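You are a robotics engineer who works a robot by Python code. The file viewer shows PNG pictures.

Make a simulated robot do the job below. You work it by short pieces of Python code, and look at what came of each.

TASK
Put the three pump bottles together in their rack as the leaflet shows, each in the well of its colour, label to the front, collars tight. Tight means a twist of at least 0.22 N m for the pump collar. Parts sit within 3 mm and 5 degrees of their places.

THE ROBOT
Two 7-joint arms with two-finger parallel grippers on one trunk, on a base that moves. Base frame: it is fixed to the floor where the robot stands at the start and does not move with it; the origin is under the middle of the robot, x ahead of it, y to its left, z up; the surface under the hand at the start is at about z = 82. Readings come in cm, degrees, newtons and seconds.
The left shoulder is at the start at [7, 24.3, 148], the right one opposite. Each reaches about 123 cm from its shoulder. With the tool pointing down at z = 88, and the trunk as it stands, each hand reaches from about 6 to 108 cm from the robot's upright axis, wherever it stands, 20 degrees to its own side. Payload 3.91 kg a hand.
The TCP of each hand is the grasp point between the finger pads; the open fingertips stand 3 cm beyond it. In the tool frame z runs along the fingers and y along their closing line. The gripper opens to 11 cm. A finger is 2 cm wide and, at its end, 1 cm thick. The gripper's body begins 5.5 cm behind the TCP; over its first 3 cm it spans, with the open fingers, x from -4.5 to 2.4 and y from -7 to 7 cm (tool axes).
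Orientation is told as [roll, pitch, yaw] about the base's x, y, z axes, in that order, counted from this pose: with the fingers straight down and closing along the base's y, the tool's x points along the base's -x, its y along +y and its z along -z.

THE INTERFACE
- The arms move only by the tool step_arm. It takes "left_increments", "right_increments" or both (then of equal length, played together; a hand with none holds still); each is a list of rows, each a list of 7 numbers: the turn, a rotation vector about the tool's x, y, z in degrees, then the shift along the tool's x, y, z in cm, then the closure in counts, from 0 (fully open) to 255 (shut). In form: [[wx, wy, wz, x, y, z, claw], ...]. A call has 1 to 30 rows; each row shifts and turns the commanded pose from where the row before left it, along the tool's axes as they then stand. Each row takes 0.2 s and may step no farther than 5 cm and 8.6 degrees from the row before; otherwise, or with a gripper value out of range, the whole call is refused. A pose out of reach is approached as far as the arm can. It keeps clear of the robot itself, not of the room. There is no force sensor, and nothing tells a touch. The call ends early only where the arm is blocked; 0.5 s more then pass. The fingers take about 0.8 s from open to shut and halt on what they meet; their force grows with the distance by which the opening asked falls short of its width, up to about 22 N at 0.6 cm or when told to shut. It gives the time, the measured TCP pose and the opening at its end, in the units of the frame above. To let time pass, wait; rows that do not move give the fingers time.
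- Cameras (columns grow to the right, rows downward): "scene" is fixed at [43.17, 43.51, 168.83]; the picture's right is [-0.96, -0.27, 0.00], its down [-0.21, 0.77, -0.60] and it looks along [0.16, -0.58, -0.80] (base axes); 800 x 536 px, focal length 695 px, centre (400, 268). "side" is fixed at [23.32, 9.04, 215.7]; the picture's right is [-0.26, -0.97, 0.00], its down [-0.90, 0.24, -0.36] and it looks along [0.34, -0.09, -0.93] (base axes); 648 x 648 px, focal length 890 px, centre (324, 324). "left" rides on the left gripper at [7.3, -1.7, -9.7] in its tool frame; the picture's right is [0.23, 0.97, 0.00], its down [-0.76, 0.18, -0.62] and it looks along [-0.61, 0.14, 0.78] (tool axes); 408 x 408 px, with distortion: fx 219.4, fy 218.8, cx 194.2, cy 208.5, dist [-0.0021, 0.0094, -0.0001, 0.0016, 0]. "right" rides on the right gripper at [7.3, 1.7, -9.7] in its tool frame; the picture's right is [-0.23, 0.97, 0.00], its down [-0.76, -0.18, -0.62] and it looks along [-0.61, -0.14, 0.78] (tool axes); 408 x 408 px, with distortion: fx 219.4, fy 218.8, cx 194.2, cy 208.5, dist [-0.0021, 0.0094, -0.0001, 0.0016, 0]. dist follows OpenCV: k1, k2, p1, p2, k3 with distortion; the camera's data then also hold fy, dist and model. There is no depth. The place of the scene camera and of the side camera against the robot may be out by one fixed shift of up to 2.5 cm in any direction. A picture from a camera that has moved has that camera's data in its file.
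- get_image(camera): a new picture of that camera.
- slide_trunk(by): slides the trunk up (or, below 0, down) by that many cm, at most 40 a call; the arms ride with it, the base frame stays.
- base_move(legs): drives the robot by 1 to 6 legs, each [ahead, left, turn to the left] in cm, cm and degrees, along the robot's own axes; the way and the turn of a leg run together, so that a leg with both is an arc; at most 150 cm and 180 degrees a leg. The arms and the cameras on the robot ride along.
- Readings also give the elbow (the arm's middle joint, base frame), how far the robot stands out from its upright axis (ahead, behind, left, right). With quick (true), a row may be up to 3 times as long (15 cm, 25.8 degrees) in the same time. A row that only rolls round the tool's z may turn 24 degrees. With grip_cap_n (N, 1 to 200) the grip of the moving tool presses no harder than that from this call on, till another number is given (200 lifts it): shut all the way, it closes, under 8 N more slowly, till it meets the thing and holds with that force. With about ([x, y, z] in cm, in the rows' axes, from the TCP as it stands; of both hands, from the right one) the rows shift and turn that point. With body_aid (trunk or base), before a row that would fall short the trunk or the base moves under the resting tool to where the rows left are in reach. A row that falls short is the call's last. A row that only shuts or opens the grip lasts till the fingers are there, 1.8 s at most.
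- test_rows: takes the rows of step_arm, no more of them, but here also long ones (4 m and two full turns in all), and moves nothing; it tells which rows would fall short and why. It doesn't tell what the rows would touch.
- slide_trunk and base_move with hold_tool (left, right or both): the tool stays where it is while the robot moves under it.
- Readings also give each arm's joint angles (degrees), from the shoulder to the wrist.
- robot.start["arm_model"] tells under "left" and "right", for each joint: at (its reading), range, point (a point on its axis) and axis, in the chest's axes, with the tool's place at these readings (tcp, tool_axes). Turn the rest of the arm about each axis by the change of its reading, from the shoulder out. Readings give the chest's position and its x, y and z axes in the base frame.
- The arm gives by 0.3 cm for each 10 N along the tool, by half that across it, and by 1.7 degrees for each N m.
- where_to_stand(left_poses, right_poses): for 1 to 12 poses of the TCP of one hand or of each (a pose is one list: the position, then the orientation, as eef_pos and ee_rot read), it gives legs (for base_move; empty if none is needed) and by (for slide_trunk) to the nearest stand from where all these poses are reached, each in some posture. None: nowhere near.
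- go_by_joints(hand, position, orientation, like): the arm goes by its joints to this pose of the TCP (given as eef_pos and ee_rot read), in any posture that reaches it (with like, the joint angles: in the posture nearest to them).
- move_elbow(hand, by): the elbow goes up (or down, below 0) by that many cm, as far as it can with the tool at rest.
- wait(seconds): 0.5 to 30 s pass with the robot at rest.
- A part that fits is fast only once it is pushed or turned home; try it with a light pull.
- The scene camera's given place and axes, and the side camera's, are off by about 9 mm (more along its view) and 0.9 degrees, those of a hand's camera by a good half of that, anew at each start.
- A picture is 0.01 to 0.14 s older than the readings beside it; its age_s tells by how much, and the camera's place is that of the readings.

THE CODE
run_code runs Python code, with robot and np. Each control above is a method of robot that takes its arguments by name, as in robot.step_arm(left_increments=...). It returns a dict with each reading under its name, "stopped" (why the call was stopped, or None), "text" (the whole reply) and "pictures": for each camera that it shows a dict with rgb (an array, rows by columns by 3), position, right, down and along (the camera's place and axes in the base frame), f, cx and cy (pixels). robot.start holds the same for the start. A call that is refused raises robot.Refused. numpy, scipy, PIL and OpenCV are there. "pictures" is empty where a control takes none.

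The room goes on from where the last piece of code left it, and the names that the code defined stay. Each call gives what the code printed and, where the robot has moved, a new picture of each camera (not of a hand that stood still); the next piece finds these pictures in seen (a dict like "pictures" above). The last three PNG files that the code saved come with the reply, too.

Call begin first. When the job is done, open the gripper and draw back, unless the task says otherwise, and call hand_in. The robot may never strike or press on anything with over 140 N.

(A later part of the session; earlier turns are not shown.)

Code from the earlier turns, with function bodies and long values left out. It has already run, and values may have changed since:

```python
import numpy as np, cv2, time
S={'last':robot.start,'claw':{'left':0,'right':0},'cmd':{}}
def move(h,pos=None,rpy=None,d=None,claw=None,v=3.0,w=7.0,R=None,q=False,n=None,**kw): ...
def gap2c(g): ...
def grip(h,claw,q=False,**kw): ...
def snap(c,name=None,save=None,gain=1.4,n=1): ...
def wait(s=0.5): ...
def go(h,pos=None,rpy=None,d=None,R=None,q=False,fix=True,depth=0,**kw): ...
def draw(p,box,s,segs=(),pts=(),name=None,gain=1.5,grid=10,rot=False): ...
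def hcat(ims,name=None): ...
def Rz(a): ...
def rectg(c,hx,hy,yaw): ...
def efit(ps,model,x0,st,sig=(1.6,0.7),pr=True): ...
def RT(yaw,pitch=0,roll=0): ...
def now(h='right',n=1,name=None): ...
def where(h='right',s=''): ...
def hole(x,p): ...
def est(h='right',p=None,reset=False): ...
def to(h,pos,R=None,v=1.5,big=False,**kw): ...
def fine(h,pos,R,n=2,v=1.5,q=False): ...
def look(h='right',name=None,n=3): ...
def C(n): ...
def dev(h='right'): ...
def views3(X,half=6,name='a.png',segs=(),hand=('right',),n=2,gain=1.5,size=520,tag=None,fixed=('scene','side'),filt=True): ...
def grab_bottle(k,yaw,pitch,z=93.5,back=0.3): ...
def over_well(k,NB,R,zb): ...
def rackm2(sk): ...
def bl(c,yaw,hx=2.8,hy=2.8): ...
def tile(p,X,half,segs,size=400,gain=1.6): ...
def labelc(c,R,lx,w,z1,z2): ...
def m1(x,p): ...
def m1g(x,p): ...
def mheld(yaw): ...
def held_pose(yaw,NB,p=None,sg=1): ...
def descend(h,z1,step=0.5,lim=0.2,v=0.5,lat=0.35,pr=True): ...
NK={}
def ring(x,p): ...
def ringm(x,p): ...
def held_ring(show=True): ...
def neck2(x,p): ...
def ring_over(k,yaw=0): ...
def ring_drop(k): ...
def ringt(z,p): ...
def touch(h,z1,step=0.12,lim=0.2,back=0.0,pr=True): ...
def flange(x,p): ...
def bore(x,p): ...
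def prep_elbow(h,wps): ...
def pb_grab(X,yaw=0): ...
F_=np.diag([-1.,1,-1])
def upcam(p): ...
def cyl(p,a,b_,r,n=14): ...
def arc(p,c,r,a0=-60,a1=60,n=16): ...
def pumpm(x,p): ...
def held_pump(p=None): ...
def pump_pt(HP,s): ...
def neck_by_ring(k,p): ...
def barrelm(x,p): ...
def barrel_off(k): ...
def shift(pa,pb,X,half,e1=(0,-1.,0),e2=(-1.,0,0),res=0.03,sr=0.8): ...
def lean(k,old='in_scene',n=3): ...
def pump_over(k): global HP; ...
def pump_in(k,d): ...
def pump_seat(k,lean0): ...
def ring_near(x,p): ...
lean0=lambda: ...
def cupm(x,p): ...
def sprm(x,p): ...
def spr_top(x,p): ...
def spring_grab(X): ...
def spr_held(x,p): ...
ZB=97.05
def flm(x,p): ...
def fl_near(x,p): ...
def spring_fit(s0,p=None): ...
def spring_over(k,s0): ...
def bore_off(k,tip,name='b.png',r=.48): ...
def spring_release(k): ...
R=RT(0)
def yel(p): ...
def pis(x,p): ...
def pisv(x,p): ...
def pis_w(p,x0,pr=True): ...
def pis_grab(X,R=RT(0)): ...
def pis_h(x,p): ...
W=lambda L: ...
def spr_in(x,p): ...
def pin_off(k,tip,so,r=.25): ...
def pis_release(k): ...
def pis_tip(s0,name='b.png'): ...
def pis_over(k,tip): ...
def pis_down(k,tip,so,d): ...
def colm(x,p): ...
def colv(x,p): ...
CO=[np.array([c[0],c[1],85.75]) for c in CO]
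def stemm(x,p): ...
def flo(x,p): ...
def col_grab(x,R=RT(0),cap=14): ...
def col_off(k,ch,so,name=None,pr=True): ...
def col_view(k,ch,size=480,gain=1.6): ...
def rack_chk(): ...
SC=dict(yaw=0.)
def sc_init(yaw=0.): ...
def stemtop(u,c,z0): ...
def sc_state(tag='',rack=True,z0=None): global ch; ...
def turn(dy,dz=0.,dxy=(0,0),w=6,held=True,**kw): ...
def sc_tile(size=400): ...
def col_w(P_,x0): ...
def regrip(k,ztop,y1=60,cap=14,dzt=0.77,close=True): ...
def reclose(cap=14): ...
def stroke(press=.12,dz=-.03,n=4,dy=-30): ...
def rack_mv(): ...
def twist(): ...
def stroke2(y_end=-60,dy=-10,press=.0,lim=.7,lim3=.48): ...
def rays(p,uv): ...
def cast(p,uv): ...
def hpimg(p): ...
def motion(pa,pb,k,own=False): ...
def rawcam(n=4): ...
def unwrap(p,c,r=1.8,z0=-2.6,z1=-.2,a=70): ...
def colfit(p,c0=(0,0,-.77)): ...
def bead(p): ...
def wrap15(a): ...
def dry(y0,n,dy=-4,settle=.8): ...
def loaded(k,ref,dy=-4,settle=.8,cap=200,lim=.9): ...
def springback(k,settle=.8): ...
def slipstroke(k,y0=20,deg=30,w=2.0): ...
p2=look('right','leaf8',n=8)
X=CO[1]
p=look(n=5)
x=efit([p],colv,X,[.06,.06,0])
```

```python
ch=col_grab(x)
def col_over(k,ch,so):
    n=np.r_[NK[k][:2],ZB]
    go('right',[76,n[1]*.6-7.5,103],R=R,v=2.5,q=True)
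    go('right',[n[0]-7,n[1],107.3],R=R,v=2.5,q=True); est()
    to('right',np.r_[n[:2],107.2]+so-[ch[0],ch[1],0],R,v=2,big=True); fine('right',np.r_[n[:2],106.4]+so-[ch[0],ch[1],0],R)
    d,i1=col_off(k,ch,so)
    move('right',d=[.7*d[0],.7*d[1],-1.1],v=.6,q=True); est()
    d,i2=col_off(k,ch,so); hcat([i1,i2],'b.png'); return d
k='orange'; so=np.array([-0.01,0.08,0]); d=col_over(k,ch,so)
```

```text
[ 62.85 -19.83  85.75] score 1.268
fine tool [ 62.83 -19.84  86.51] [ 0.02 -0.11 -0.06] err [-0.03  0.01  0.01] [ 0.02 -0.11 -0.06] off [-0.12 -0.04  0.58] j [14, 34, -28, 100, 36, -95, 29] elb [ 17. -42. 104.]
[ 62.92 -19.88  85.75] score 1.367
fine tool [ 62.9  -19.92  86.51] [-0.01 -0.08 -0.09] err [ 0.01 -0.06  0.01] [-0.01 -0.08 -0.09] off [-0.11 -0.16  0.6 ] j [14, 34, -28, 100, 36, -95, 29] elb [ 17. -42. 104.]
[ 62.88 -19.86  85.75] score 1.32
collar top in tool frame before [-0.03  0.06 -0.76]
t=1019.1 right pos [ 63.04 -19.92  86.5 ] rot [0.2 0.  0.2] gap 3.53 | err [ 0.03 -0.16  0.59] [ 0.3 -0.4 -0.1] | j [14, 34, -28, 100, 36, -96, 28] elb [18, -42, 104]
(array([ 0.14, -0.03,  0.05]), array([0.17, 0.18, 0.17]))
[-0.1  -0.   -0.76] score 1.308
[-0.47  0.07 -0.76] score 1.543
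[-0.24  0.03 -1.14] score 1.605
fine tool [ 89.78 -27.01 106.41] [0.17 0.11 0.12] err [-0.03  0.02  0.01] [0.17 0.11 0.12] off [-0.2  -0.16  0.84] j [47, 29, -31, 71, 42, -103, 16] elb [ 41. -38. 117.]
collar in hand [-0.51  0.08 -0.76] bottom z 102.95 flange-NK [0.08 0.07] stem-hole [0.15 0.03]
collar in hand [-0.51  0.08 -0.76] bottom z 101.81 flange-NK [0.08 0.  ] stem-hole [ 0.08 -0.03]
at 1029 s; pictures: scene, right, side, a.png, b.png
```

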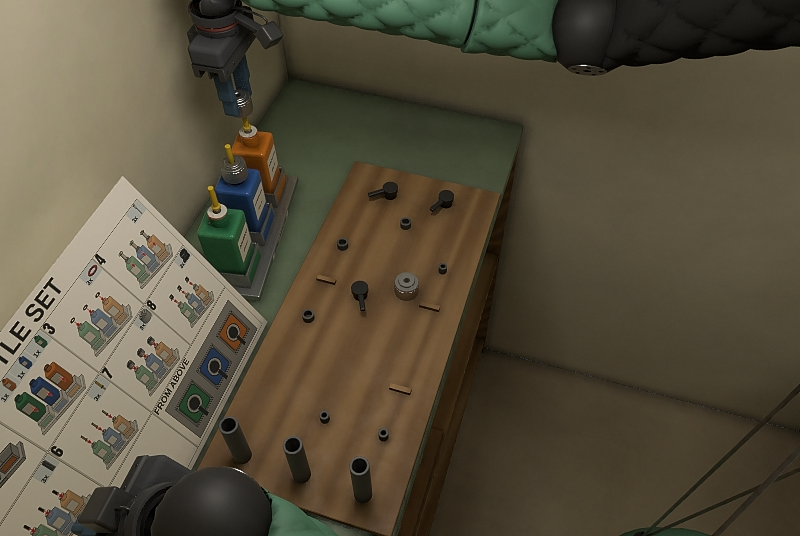

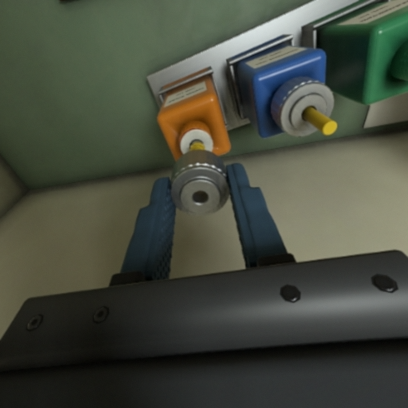

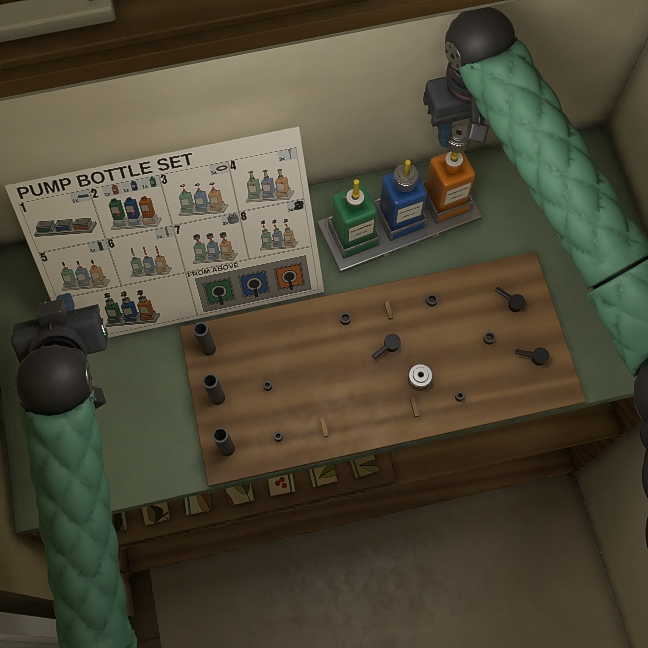

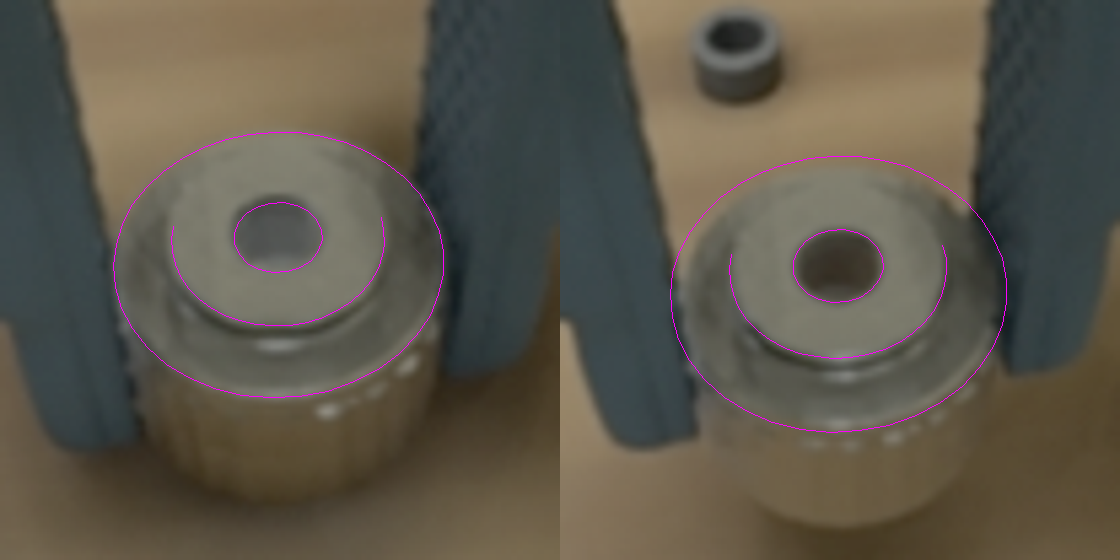

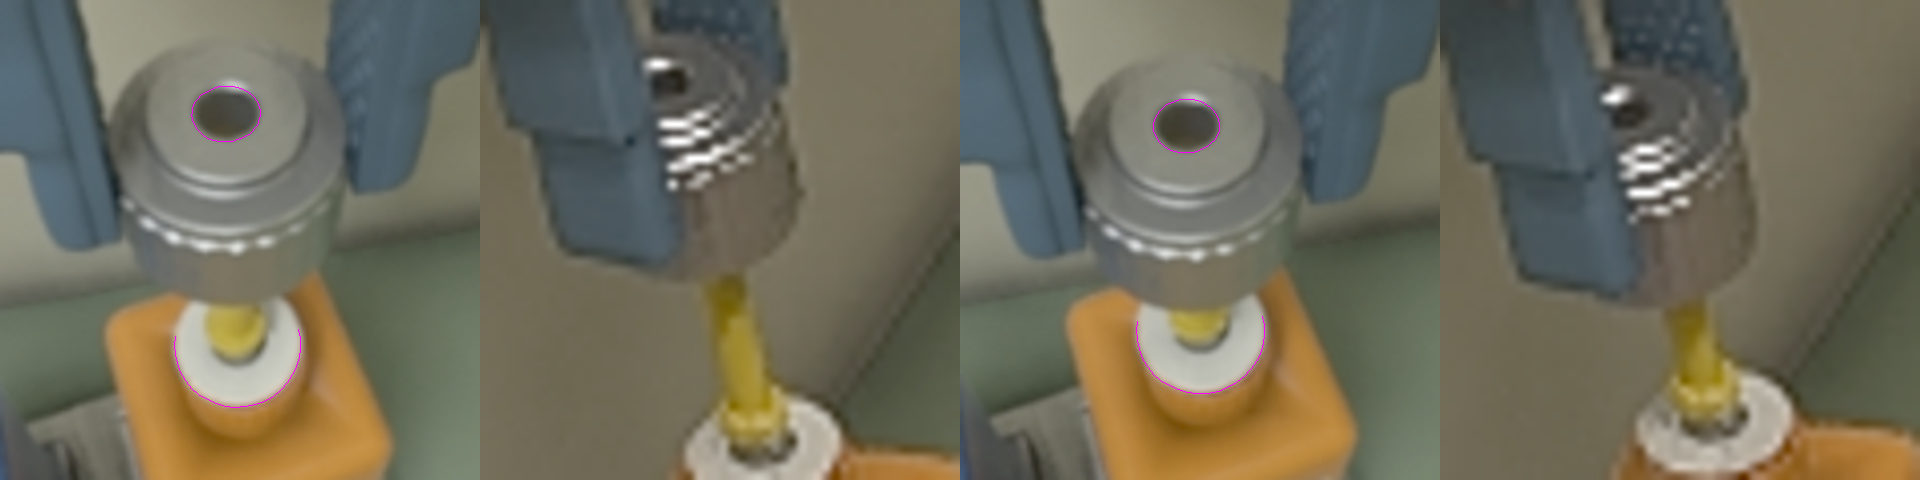

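```python
move('right',d=[0,0,2.2],v=1,q=True)
go('right',[80,-25,106],R=R,v=2,q=True)
go('right',[68,-20,94],R=R,v=2,q=True)
go('right',[66,-19.5,89],R=R,v=1.5); est()
u=upcam(snap('right',n=6)); c2=efit([u],colv,[-.24,.03,-1.14],[.04,.04,.06])
fine('right',[66,-19.5,87.7],R)
z=touch('right',86.4,step=.15,lim=.18)
u=upcam(snap('right',n=6)); c2=efit([u],colv,c2,[.04,.04,.06])
grip('right',gap2c(4.7),q=True); wait(.6); est(); p=look(n=5); t,Rt=p['tool']; x=efit([p],colv,[t[0]+c2[0],t[1],85.75],[.06,.06,0])
hcat([tile(u,[0,0,-1.6],3.2,[L for L,_ in colv(c2,u)],size=560),tile(p,x-[0,0,.8],3.2,[L for L,_ in colv(x,p)],size=560)],'a.png')
```

```text
t=1036.4 right pos [ 66.06 -19.61  89.63] rot [ 0.4 -0.4  0.2] gap 3.52 | err [ 0.06 -0.11  0.63] [ 0.4 -0.4  0.2] | j [19, 36, -32, 99, 40, -96, 31] elb [21, -43, 107]
[-0.16  0.01 -1.26] score 1.831
fine tool [ 65.97 -19.52  87.64] [-0.05  0.07 -0.24] err [-0.03 -0.02 -0.06] [-0.05  0.07 -0.24] off [-0.02 -0.1   0.66] j [19, 35, -32, 97, 39, -94, 31] elb [ 21. -43. 106.]
  stall [87.56 87.37 87.2  87.21 87.17] [0.   0.02 0.29] [-0.1  0.  -0.1]
[-0.18  0.01 -1.21] score 1.704
[ 65.89 -19.52  85.75] score 1.702
at 1042 s; pictures: scene, right, side, a.png
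```

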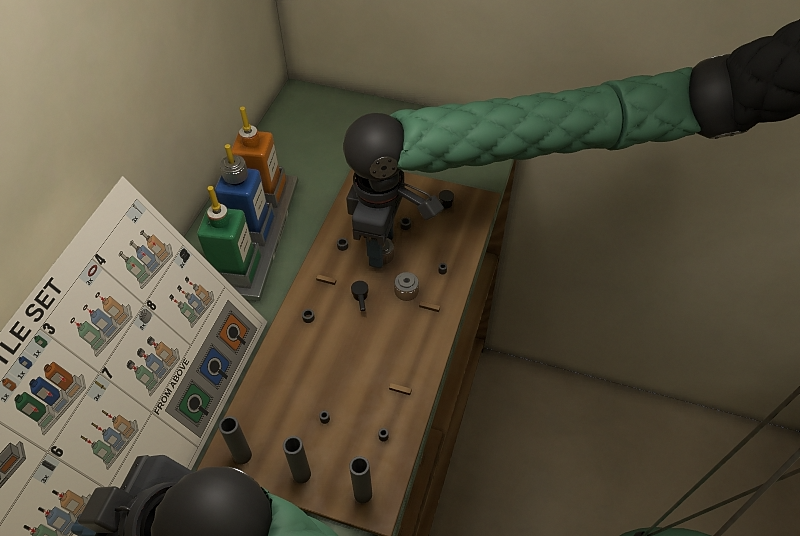

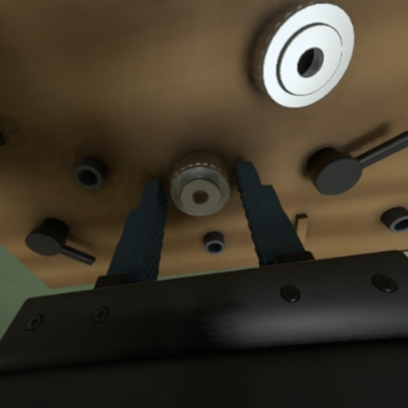

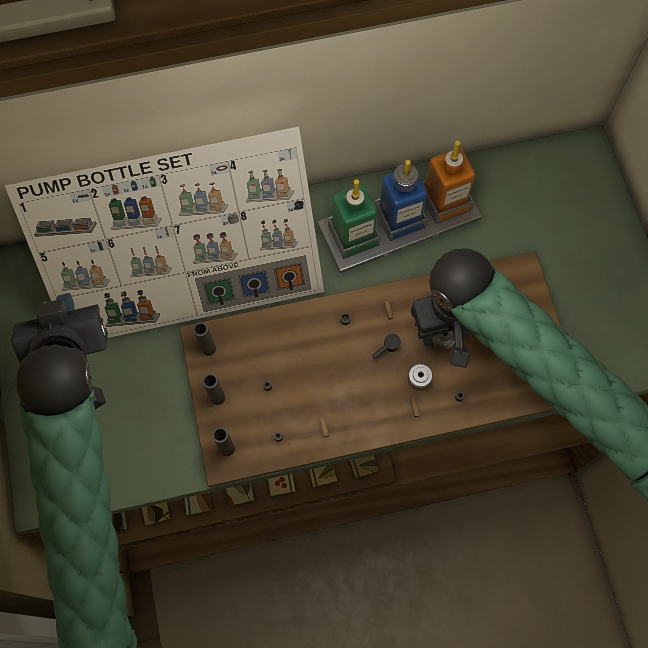

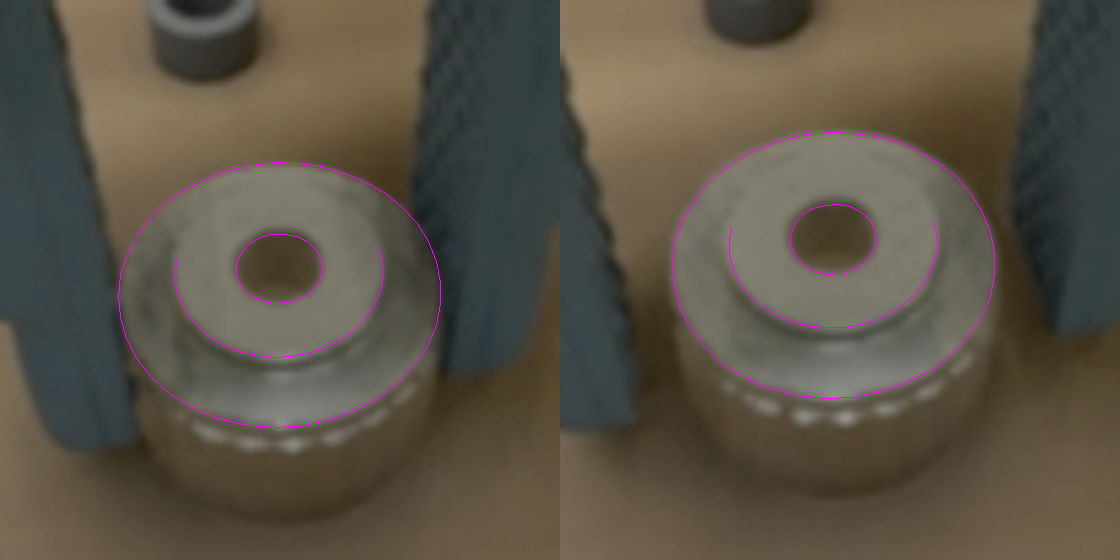

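```python
def col_grab(x,R=RT(0),cap=16):
    fine('right',[x[0],x[1],87.3],R,q=True); p=look(n=4); x2=efit([p],colv,x,[.04,.04,0])
    fine('right',[*((x+2*x2)/3)[:2],86.5],R); p=look(n=5); x3=efit([p],colv,x2,[.04,.04,0]); t,Rt=p['tool']
    if np.abs(x3-t)[:2].max()>0.08: fine('right',[*((x2+2*x3)/3)[:2],86.5],R); p=look(n=5); x3=efit([p],colv,x2,[.04,.04,0]); t,Rt=p['tool']
    s=F_@Rt.T@(x3-t); print('collar top in tool frame before',s)
    grip('right',255,grip_cap_n=cap)
    for i in range(3): wait(.6); print('gap',S['last']['right_finger_gap'],end=' ')
    u0=upcam(snap('right',n=5)); c0=efit([u0],colv,s,[.04,.04,0])
    move('right',d=[0,0,.6],v=.2,q=True); move('right',d=[0,0,3.0],v=1,q=True); est(); print('gap',S['last']['right_finger_gap'])
    u=upcam(snap('right',n=6)); c=efit([u],colv,c0,[.04,.04,0])
    hcat([tile(u0,[0,0,-1.6],3.2,[L for L,_ in colv(c0,u0)],size=560),tile(u,[0,0,-1.6],3.2,[L for L,_ in colv(c,u)],size=560)],'a.png')
    assert np.abs(c-c0).max()<.06,'slipped'
    return c
ch=col_grab(x)
```

```text
[ 65.93 -19.5   85.75] score 1.704
fine tool [ 65.9  -19.52  86.45] [-0.17 -0.12  0.07] err [-0.02 -0.02 -0.05] [-0.17 -0.12  0.07] off [-0.05 -0.14  0.7 ] j [19, 35, -33, 96, 38, -93, 30] elb [ 21. -42. 106.]
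[ 65.89 -19.53  85.75] score 1.691
collar top in tool frame before [-0.01 -0.01 -0.7 ]
t=1045.3 right pos [ 65.81 -19.6   86.41] rot [-0.2  0.   0. ] gap 3.52 | err [-0.13 -0.21  0.66] [ 0.4 -0.4  0.1] | j [19, 35, -33, 96, 39, -93, 30] elb [21, -43, 106]
gap 3.52 gap 3.52 gap 3.52 [-0.   -0.01 -0.7 ] score 1.701
gap 3.52
[-0.   -0.01 -0.7 ] score 1.828
at 1049 s; pictures: scene, right, side, a.png
```

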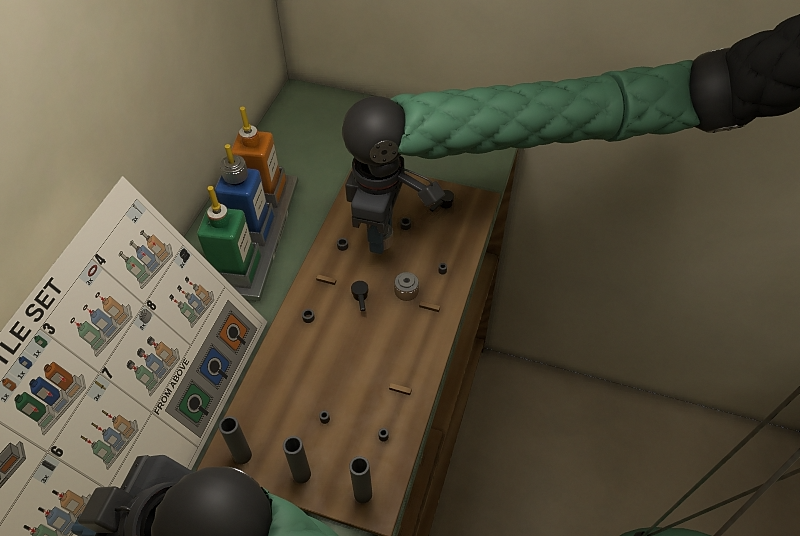

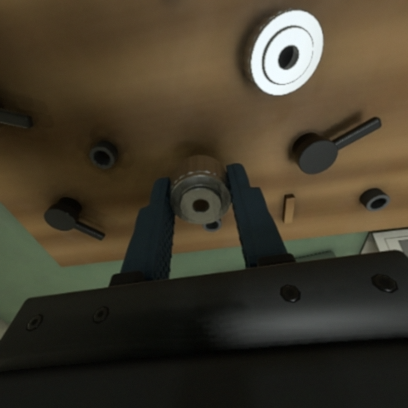

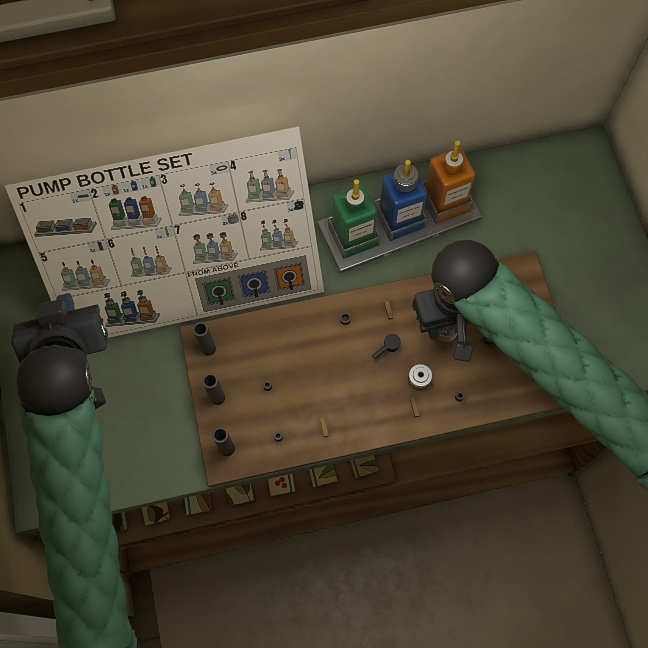

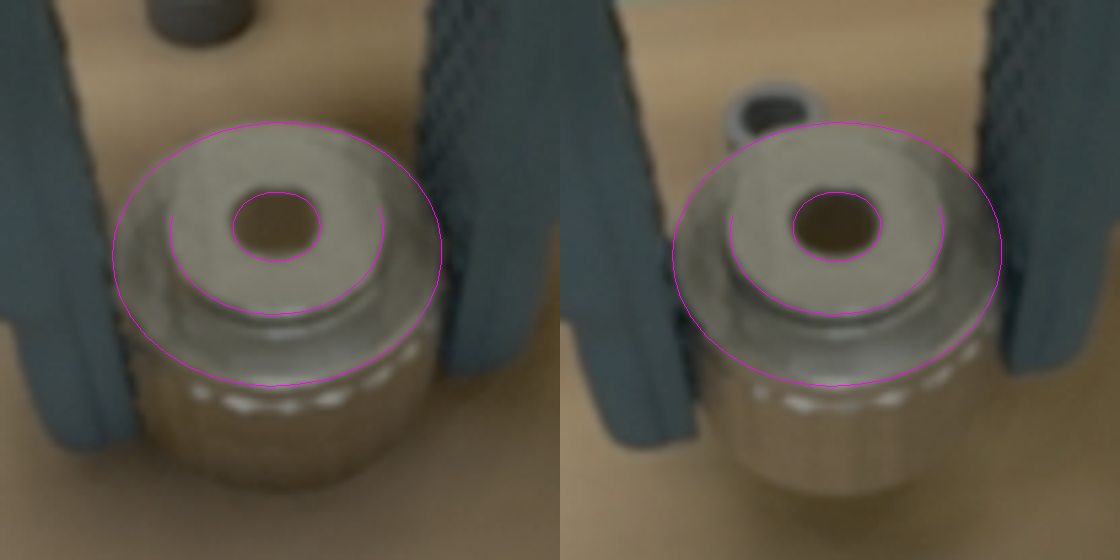

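```python
ch=np.array([0.02,-0.01,-0.73]); d=col_over(k,ch,so)
```

```text
fine tool [ 89.37 -26.95 106.43] [0.09 0.24 0.04] err [ 0.05 -0.    0.03] [0.09 0.24 0.04] off [ 0.01 -0.23  0.69] j [47, 30, -32, 72, 44, -103, 16] elb [ 41. -38. 117.]
collar in hand [ 0.01 -0.01 -0.73] bottom z 103.0 flange-NK [ 0.05 -0.02] stem-hole [ 0.02 -0.01]
collar in hand [ 0.01 -0.01 -0.73] bottom z 101.93 flange-NK [0.12 0.01] stem-hole [ 0.17 -0.  ]
at 1057 s; pictures: scene, right, side, b.png
```

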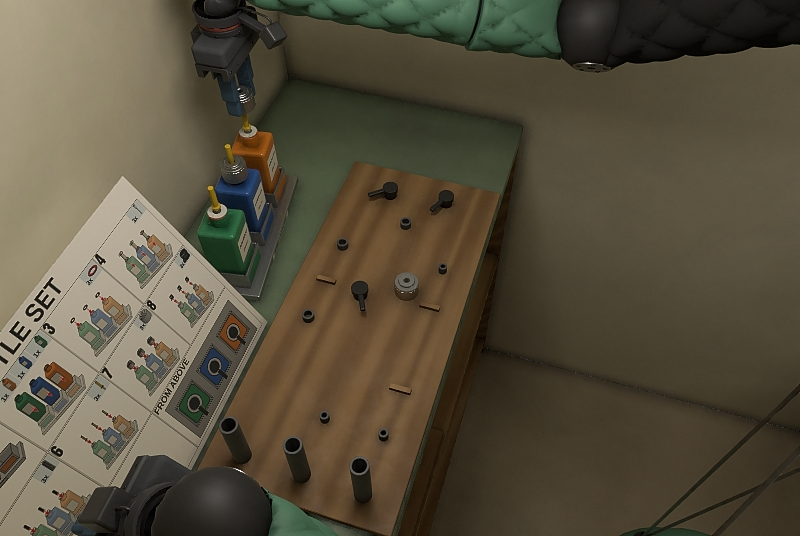

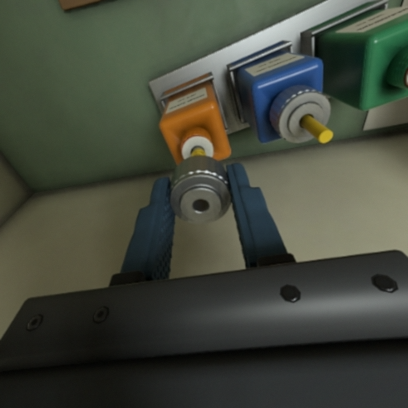

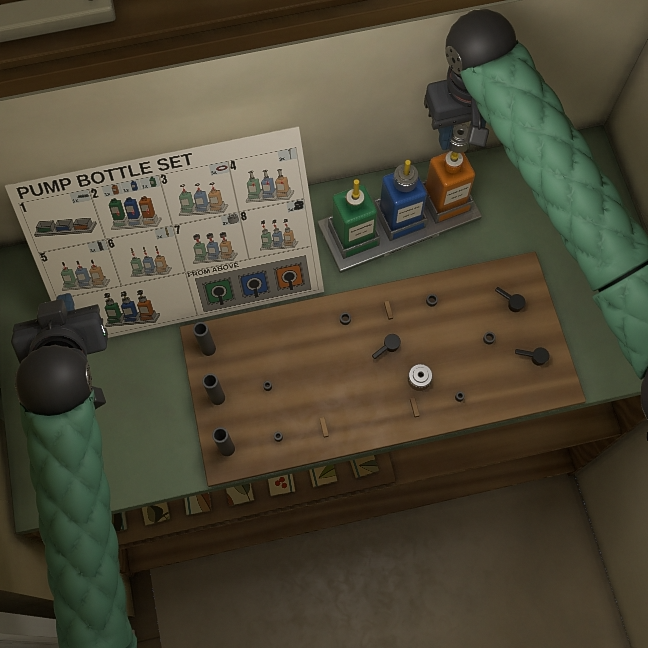

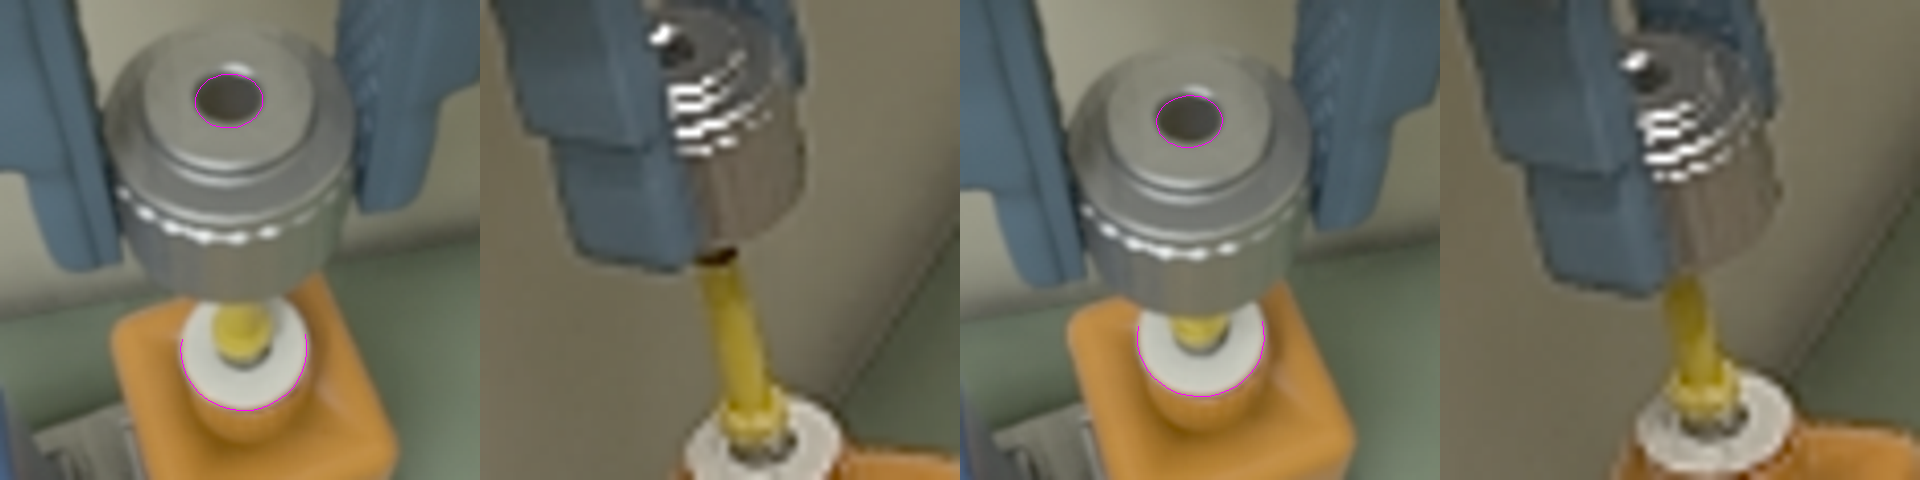

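```python
def col_thread(k,ch,so,d):
    move('right',d=[.6*d[0],.6*d[1],-0.8],v=.5,q=True); est()
    d,i1=col_off(k,ch,so)
    move('right',d=[.6*d[0],.6*d[1],-0.6],v=.4,q=True); est()
    d,i2=col_off(k,ch,so)
    move('right',d=[.6*d[0],.6*d[1],-0.15],v=.4,q=True); est()
    z=touch('right',103.05,step=0.15,lim=0.22)
    d,i3=col_off(k,ch,so); hcat([i2,i3],'a.png'); return d
d=col_thread(k,ch,so,d)
```

```text
collar in hand [ 0.01 -0.01 -0.73] bottom z 101.17 flange-NK [ 0.04 -0.  ] stem-hole [ 0.04 -0.03]
collar in hand [ 0.01 -0.01 -0.73] bottom z 100.61 flange-NK [ 0.06 -0.01] stem-hole [ 0.   -0.01]
  no stall [103.76 103.66 103.53 103.26 103.13 102.96]
collar in hand [ 0.   -0.01 -0.73] bottom z 99.54 flange-NK [-0.03 -0.02] stem-hole [-0.09 -0.02]
at 1063 s; pictures: scene, right, side, a.png
```

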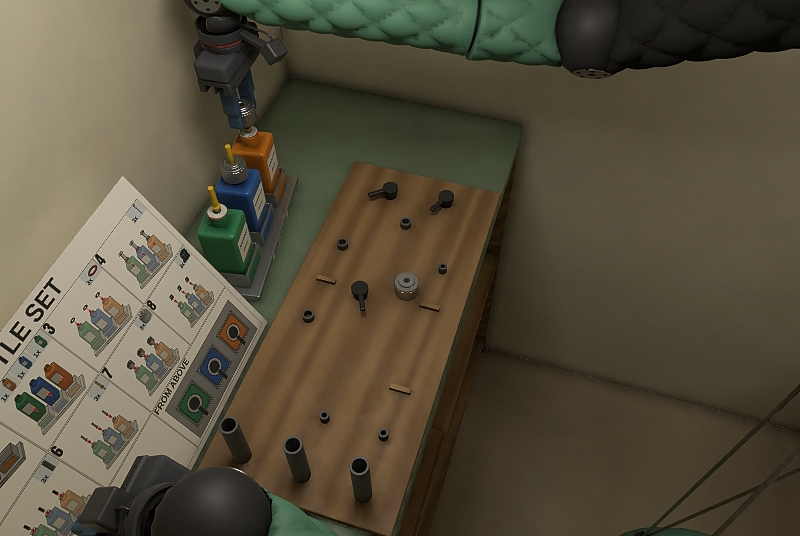

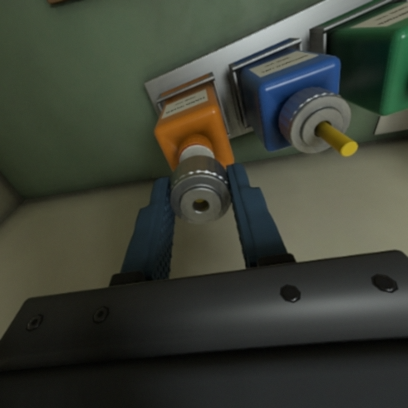

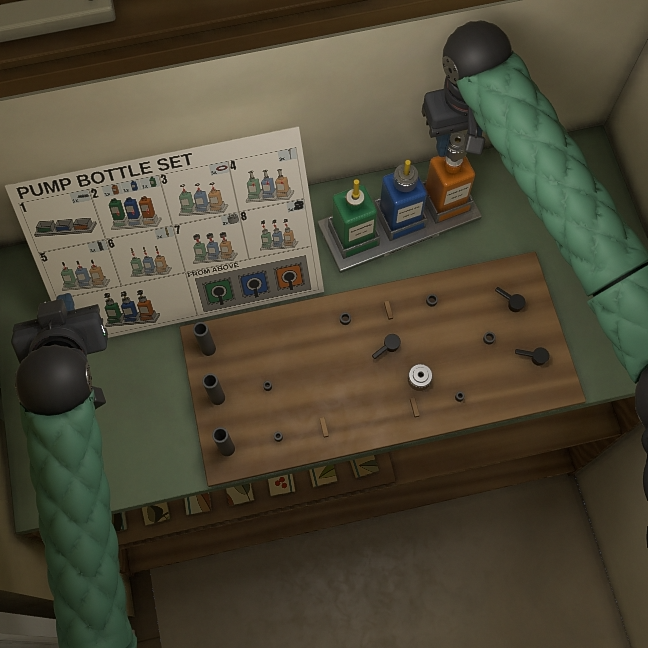

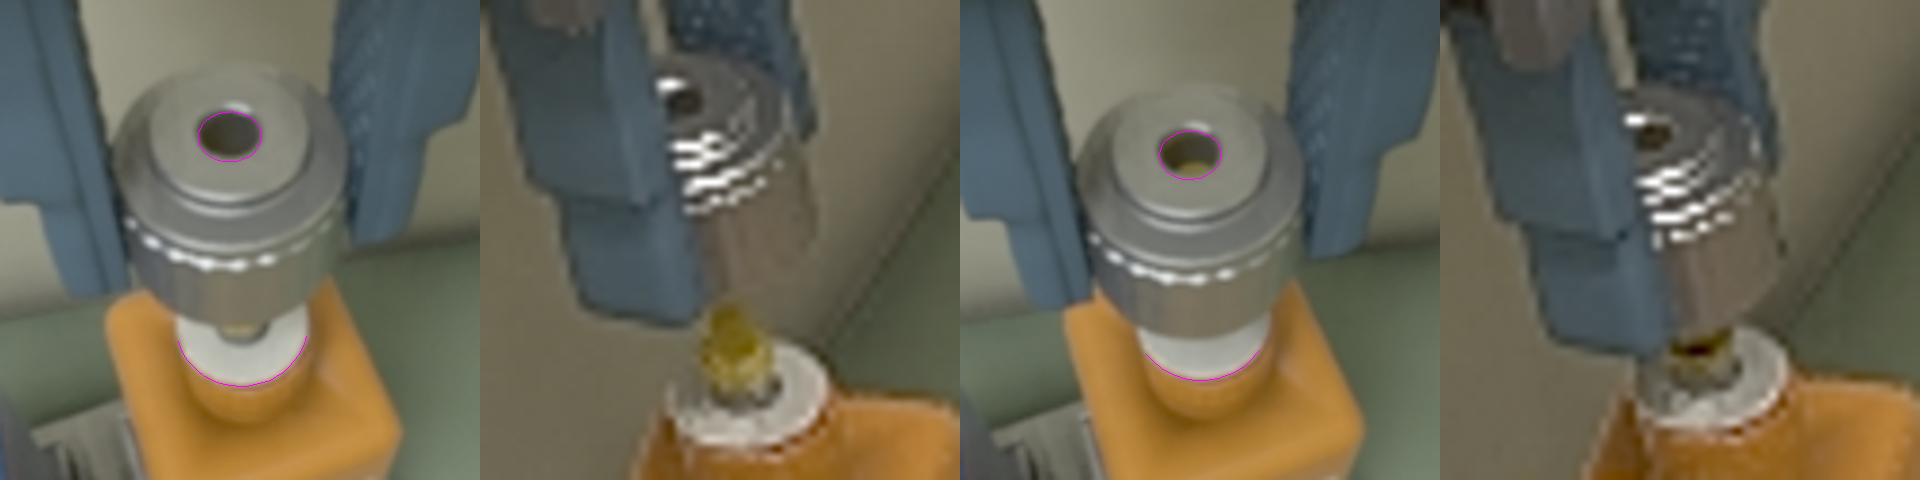

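```python
def col_seat(k,ch,so,d):
    move('right',d=[.6*d[0],.6*d[1],-0.2],v=.4,q=True); est()
    z=touch('right',101.6,step=0.3,lim=0.25)
    d,i1=col_off(k,ch,so*0.3)
    if z is not None: hcat([i1],'a.png'); return z
    move('right',d=[.5*d[0],.5*d[1],-.3],q=True); est()
    z=touch('right',100.5,step=0.15,lim=0.22)
    if z is None:
        sc_init(); turn(60,held=False,w=8); est(reset=True)
        z=touch('right',99.5,step=0.12,lim=0.2)
    i2=col_view(k,ch); hcat([i1,i2],'a.png'); return z
z=col_seat(k,ch,so,d)
```

```text
no stall [102.33 102.11 101.97 101.56]
collar in hand [-0.   -0.01 -0.73] bottom z 98.12 flange-NK [-0.04  0.19] stem-hole [-0.04  0.12]
  no stall [101.15 100.95 100.73 100.6  100.43 100.43]
  stall [100.21 100.12 100.02 100.07 100.02] [-0.05 -0.05  0.24] [ 0.1  0.1 -0.2]
tool [ 89.36 -26.88  99.96] collar in hand [ 0.02 -0.   -0.73] gap 3.52
at 1074 s; pictures: scene, right, side, a.png
```

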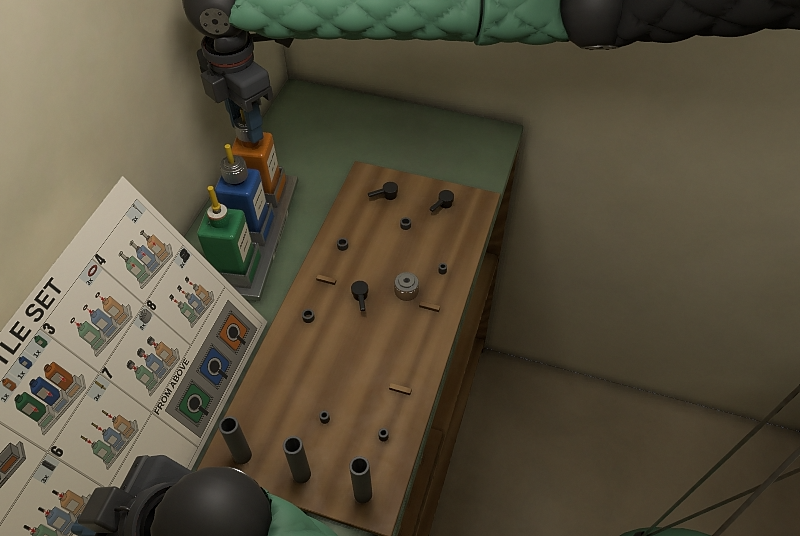

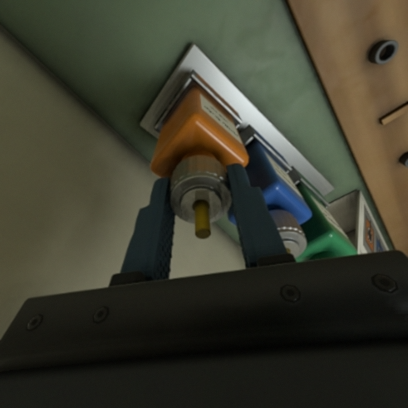

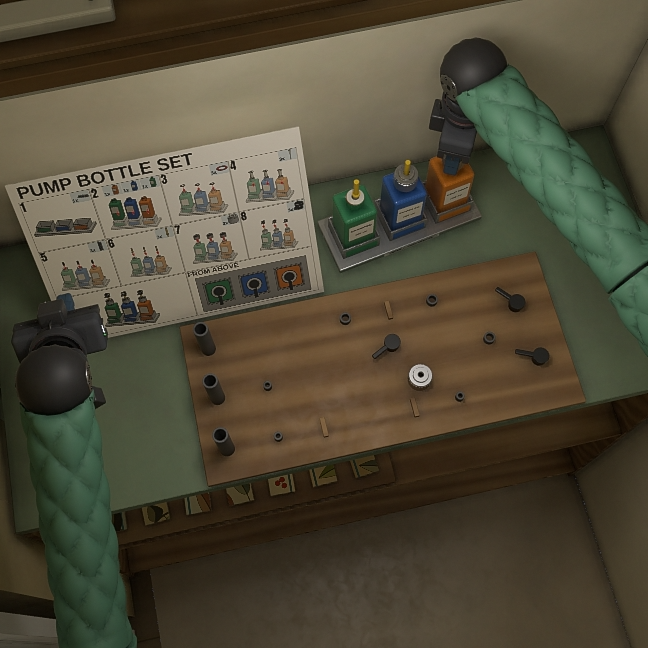

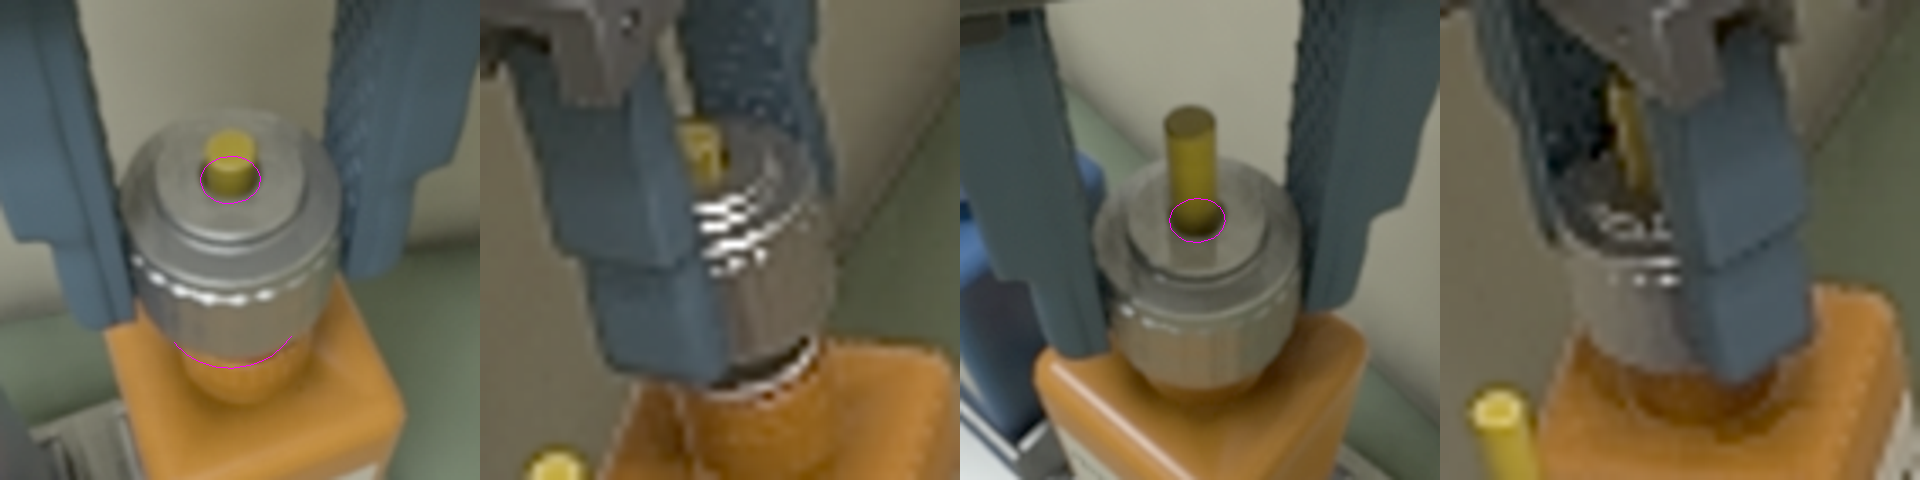

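```python
move('right',d=[0.0,-0.08,0],q=True); x=np.r_[NK[k][:2],99.3]; ims=[]; SC['st']=2.25
for i in range(3):
    why=stroke2(press=.12 if i<2 else .05,dy=-15)
    if why: break
    x,s=regrip(k,x[2]-.08); ims.append(SC['ims'][1])
SC['st']=SC['hs'][1]; sc_state('now'); hcat(ims+[sc_tile()],'a.png'); print(S['last']['right_elbow'])
```

```text
tot 120.0 twist [-0.11 -0.19 -0.16 -0.05  0.17  0.07 -0.37 -0.16] mean -0.1 dz 0.09 gap 3.49
free: tot 120 collar [-0.06 -0.15 99.2 ] stem out [2.29 2.19]  rack L(side) [0. 0.] 0.99 L(scene) [0. 0.] 0.97 R(scene) [0. 0.] 0.98
tot 240.0 twist [0.03 0.02 0.2  0.37 0.26 0.09 0.26 0.28] mean 0.19 dz 0.16 gap 3.52
free: tot 240 collar [-0.07 -0.04 98.94] stem out [2.77 2.42]  rack L(side) [0. 0.] 0.99 L(scene) [0. 0.] 0.98 R(scene) [0. 0.] 0.98
tot 360.0 twist [-0.26 -0.15  0.    0.14 -0.35 -0.04 -0.16 -0.11] mean -0.12 dz 0.13 gap 3.5
free: tot 360 collar [-0.16 -0.09 98.85] stem out [2.88 2.48]  rack L(side) [0. 0.] 0.99 L(scene) [0. 0.] 0.98 R(scene) [-0. -0.] 0.98
now yaw 60 tot 360 z 99.52 dev [ 0.02  0.06 -0.05] [ 0.19  0.14 -0.08] col [-0.02 -0.74] top 98.78 stem out 2.53 gap 3.5  rack L(side) [0. 0.] 0.99 L(scene) [0. 0.] 0.98 R(scene) [0. 0.] 0.98
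[40.29, -40.39, 118.77]
at 1115 s; pictures: scene, right, side, a.png
```

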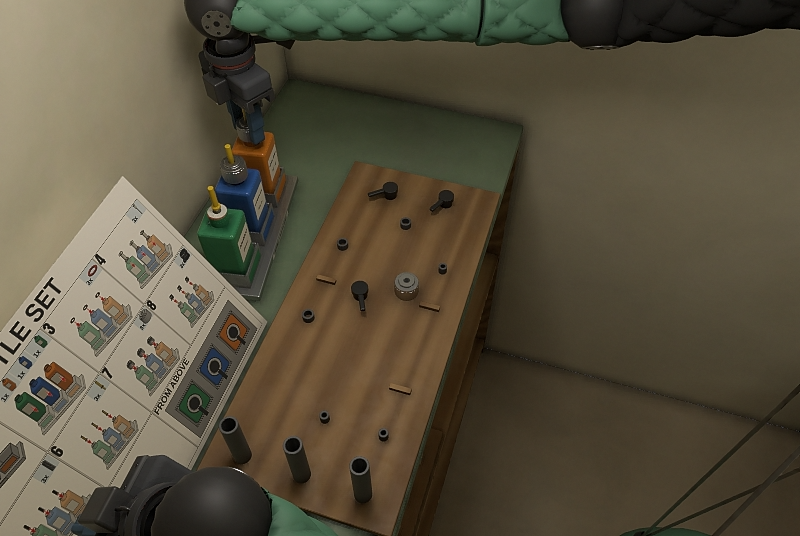

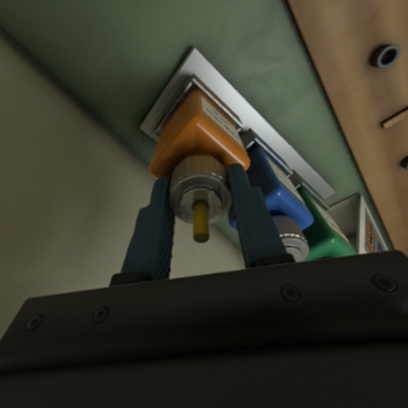

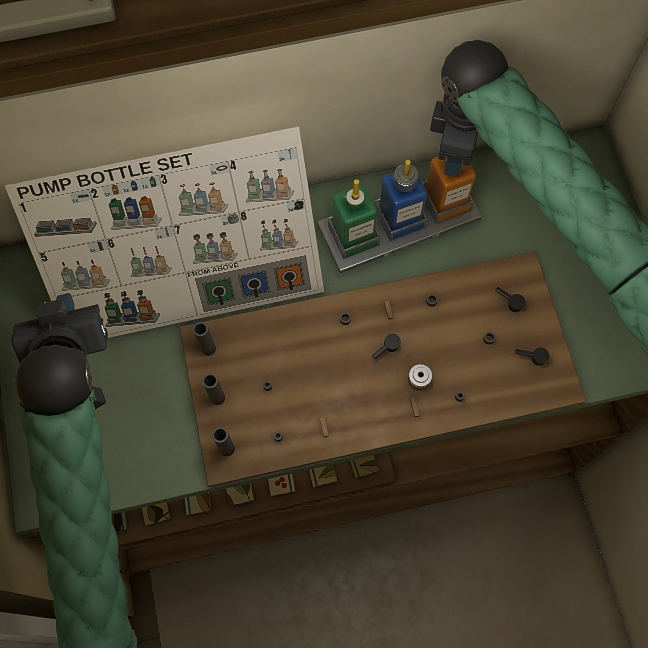

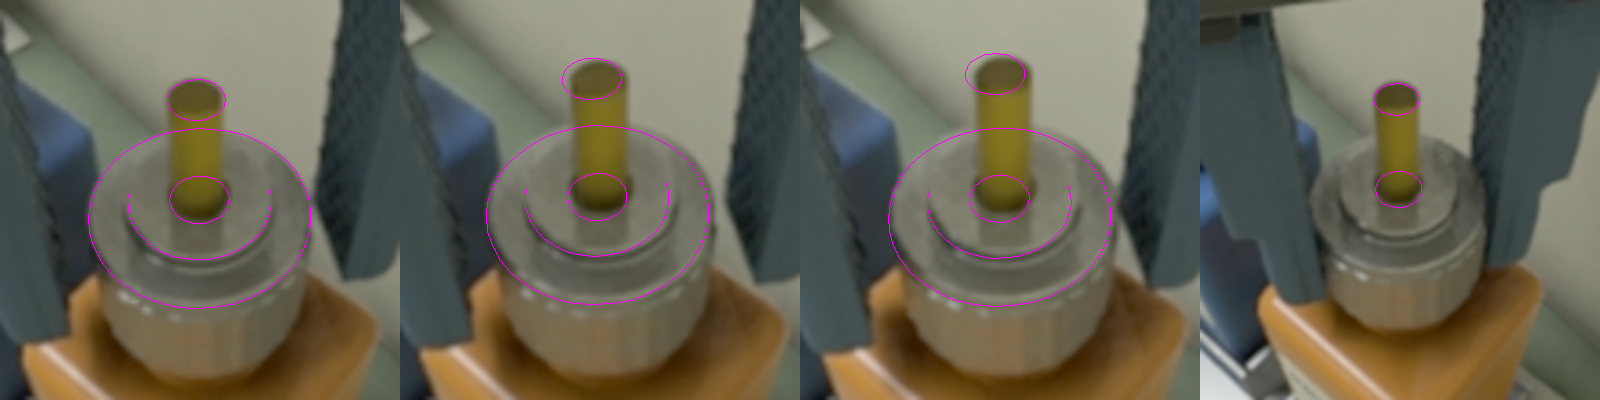

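```python
def stroke3(y_end=-60,dy=-10,press=0.):
    if press: move('right',d=[0,0,-press],q=True)
    W=[];B=[];b0=None
    while SC['yaw']+dy>=y_end-1e-6:
        turn(dy,0.32*dy/360,w=5); w,dv=twist(); r=rack_mv(); W.append(w); b,a,c=bead(rawcam(1))
        if b0 is None and a>2: b0=b
        B.append(wrap15(b-b0) if (b0 is not None and a>2) else np.nan)
        if np.abs(r).max()>0.08: print('RACK moved',r,'twist',np.round(W,2)); return 'rack'
        if w>.8 or (len(W)>2 and np.mean(W[-3:])>.55) or (len(B)>2 and np.sum(np.abs(B[-3:])>3)>=2): print('tot',SC['tot'],'yaw',SC['yaw'],'TIGHT?',np.round(W,2),'slip',np.round(B,1)); return 'twist'
    print('tot',SC['tot'],'twist mean',round(np.mean(W),2),'max',round(max(W),2),'slip',np.round(B,1),'dz',round(dv[2],2),'gap',S['last']['right_finger_gap']); return None
ims=[]
for i in range(4):
    why=stroke3()
    if why: break
    x,s=regrip(k,x[2]-.08); ims.append(SC['ims'][1])
SC['st']=SC['hs'][1]; sc_state('now'); hcat(ims[-3:]+[sc_tile()],'a.png'); print(S['last']['right_elbow'])
```

```text
tot 480.0 yaw -60.0 TIGHT? [-0.05 -0.37 -0.29 -0.37 -0.19 -0.38 -0.35 -0.02  0.08 -0.39 -0.39  0.12] slip [0.  0.6 0.9 1.1 1.3 1.5 1.8 2.3 2.1 2.8 3.1 3.3]
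now yaw -60 tot 480 z 99.54 dev [0.   0.09 0.08] [-0.1   0.14  0.11] col [-0.01 -0.62] top 98.92 stem out 2.44 gap 3.46  rack L(side) [0. 0.] 0.99 L(scene) [0. 0.] 0.98 R(scene) [-0.01 -0.01] 0.96
[39.26, -33.56, 112.86]
at 1124 s; pictures: scene, right, side, a.png
```

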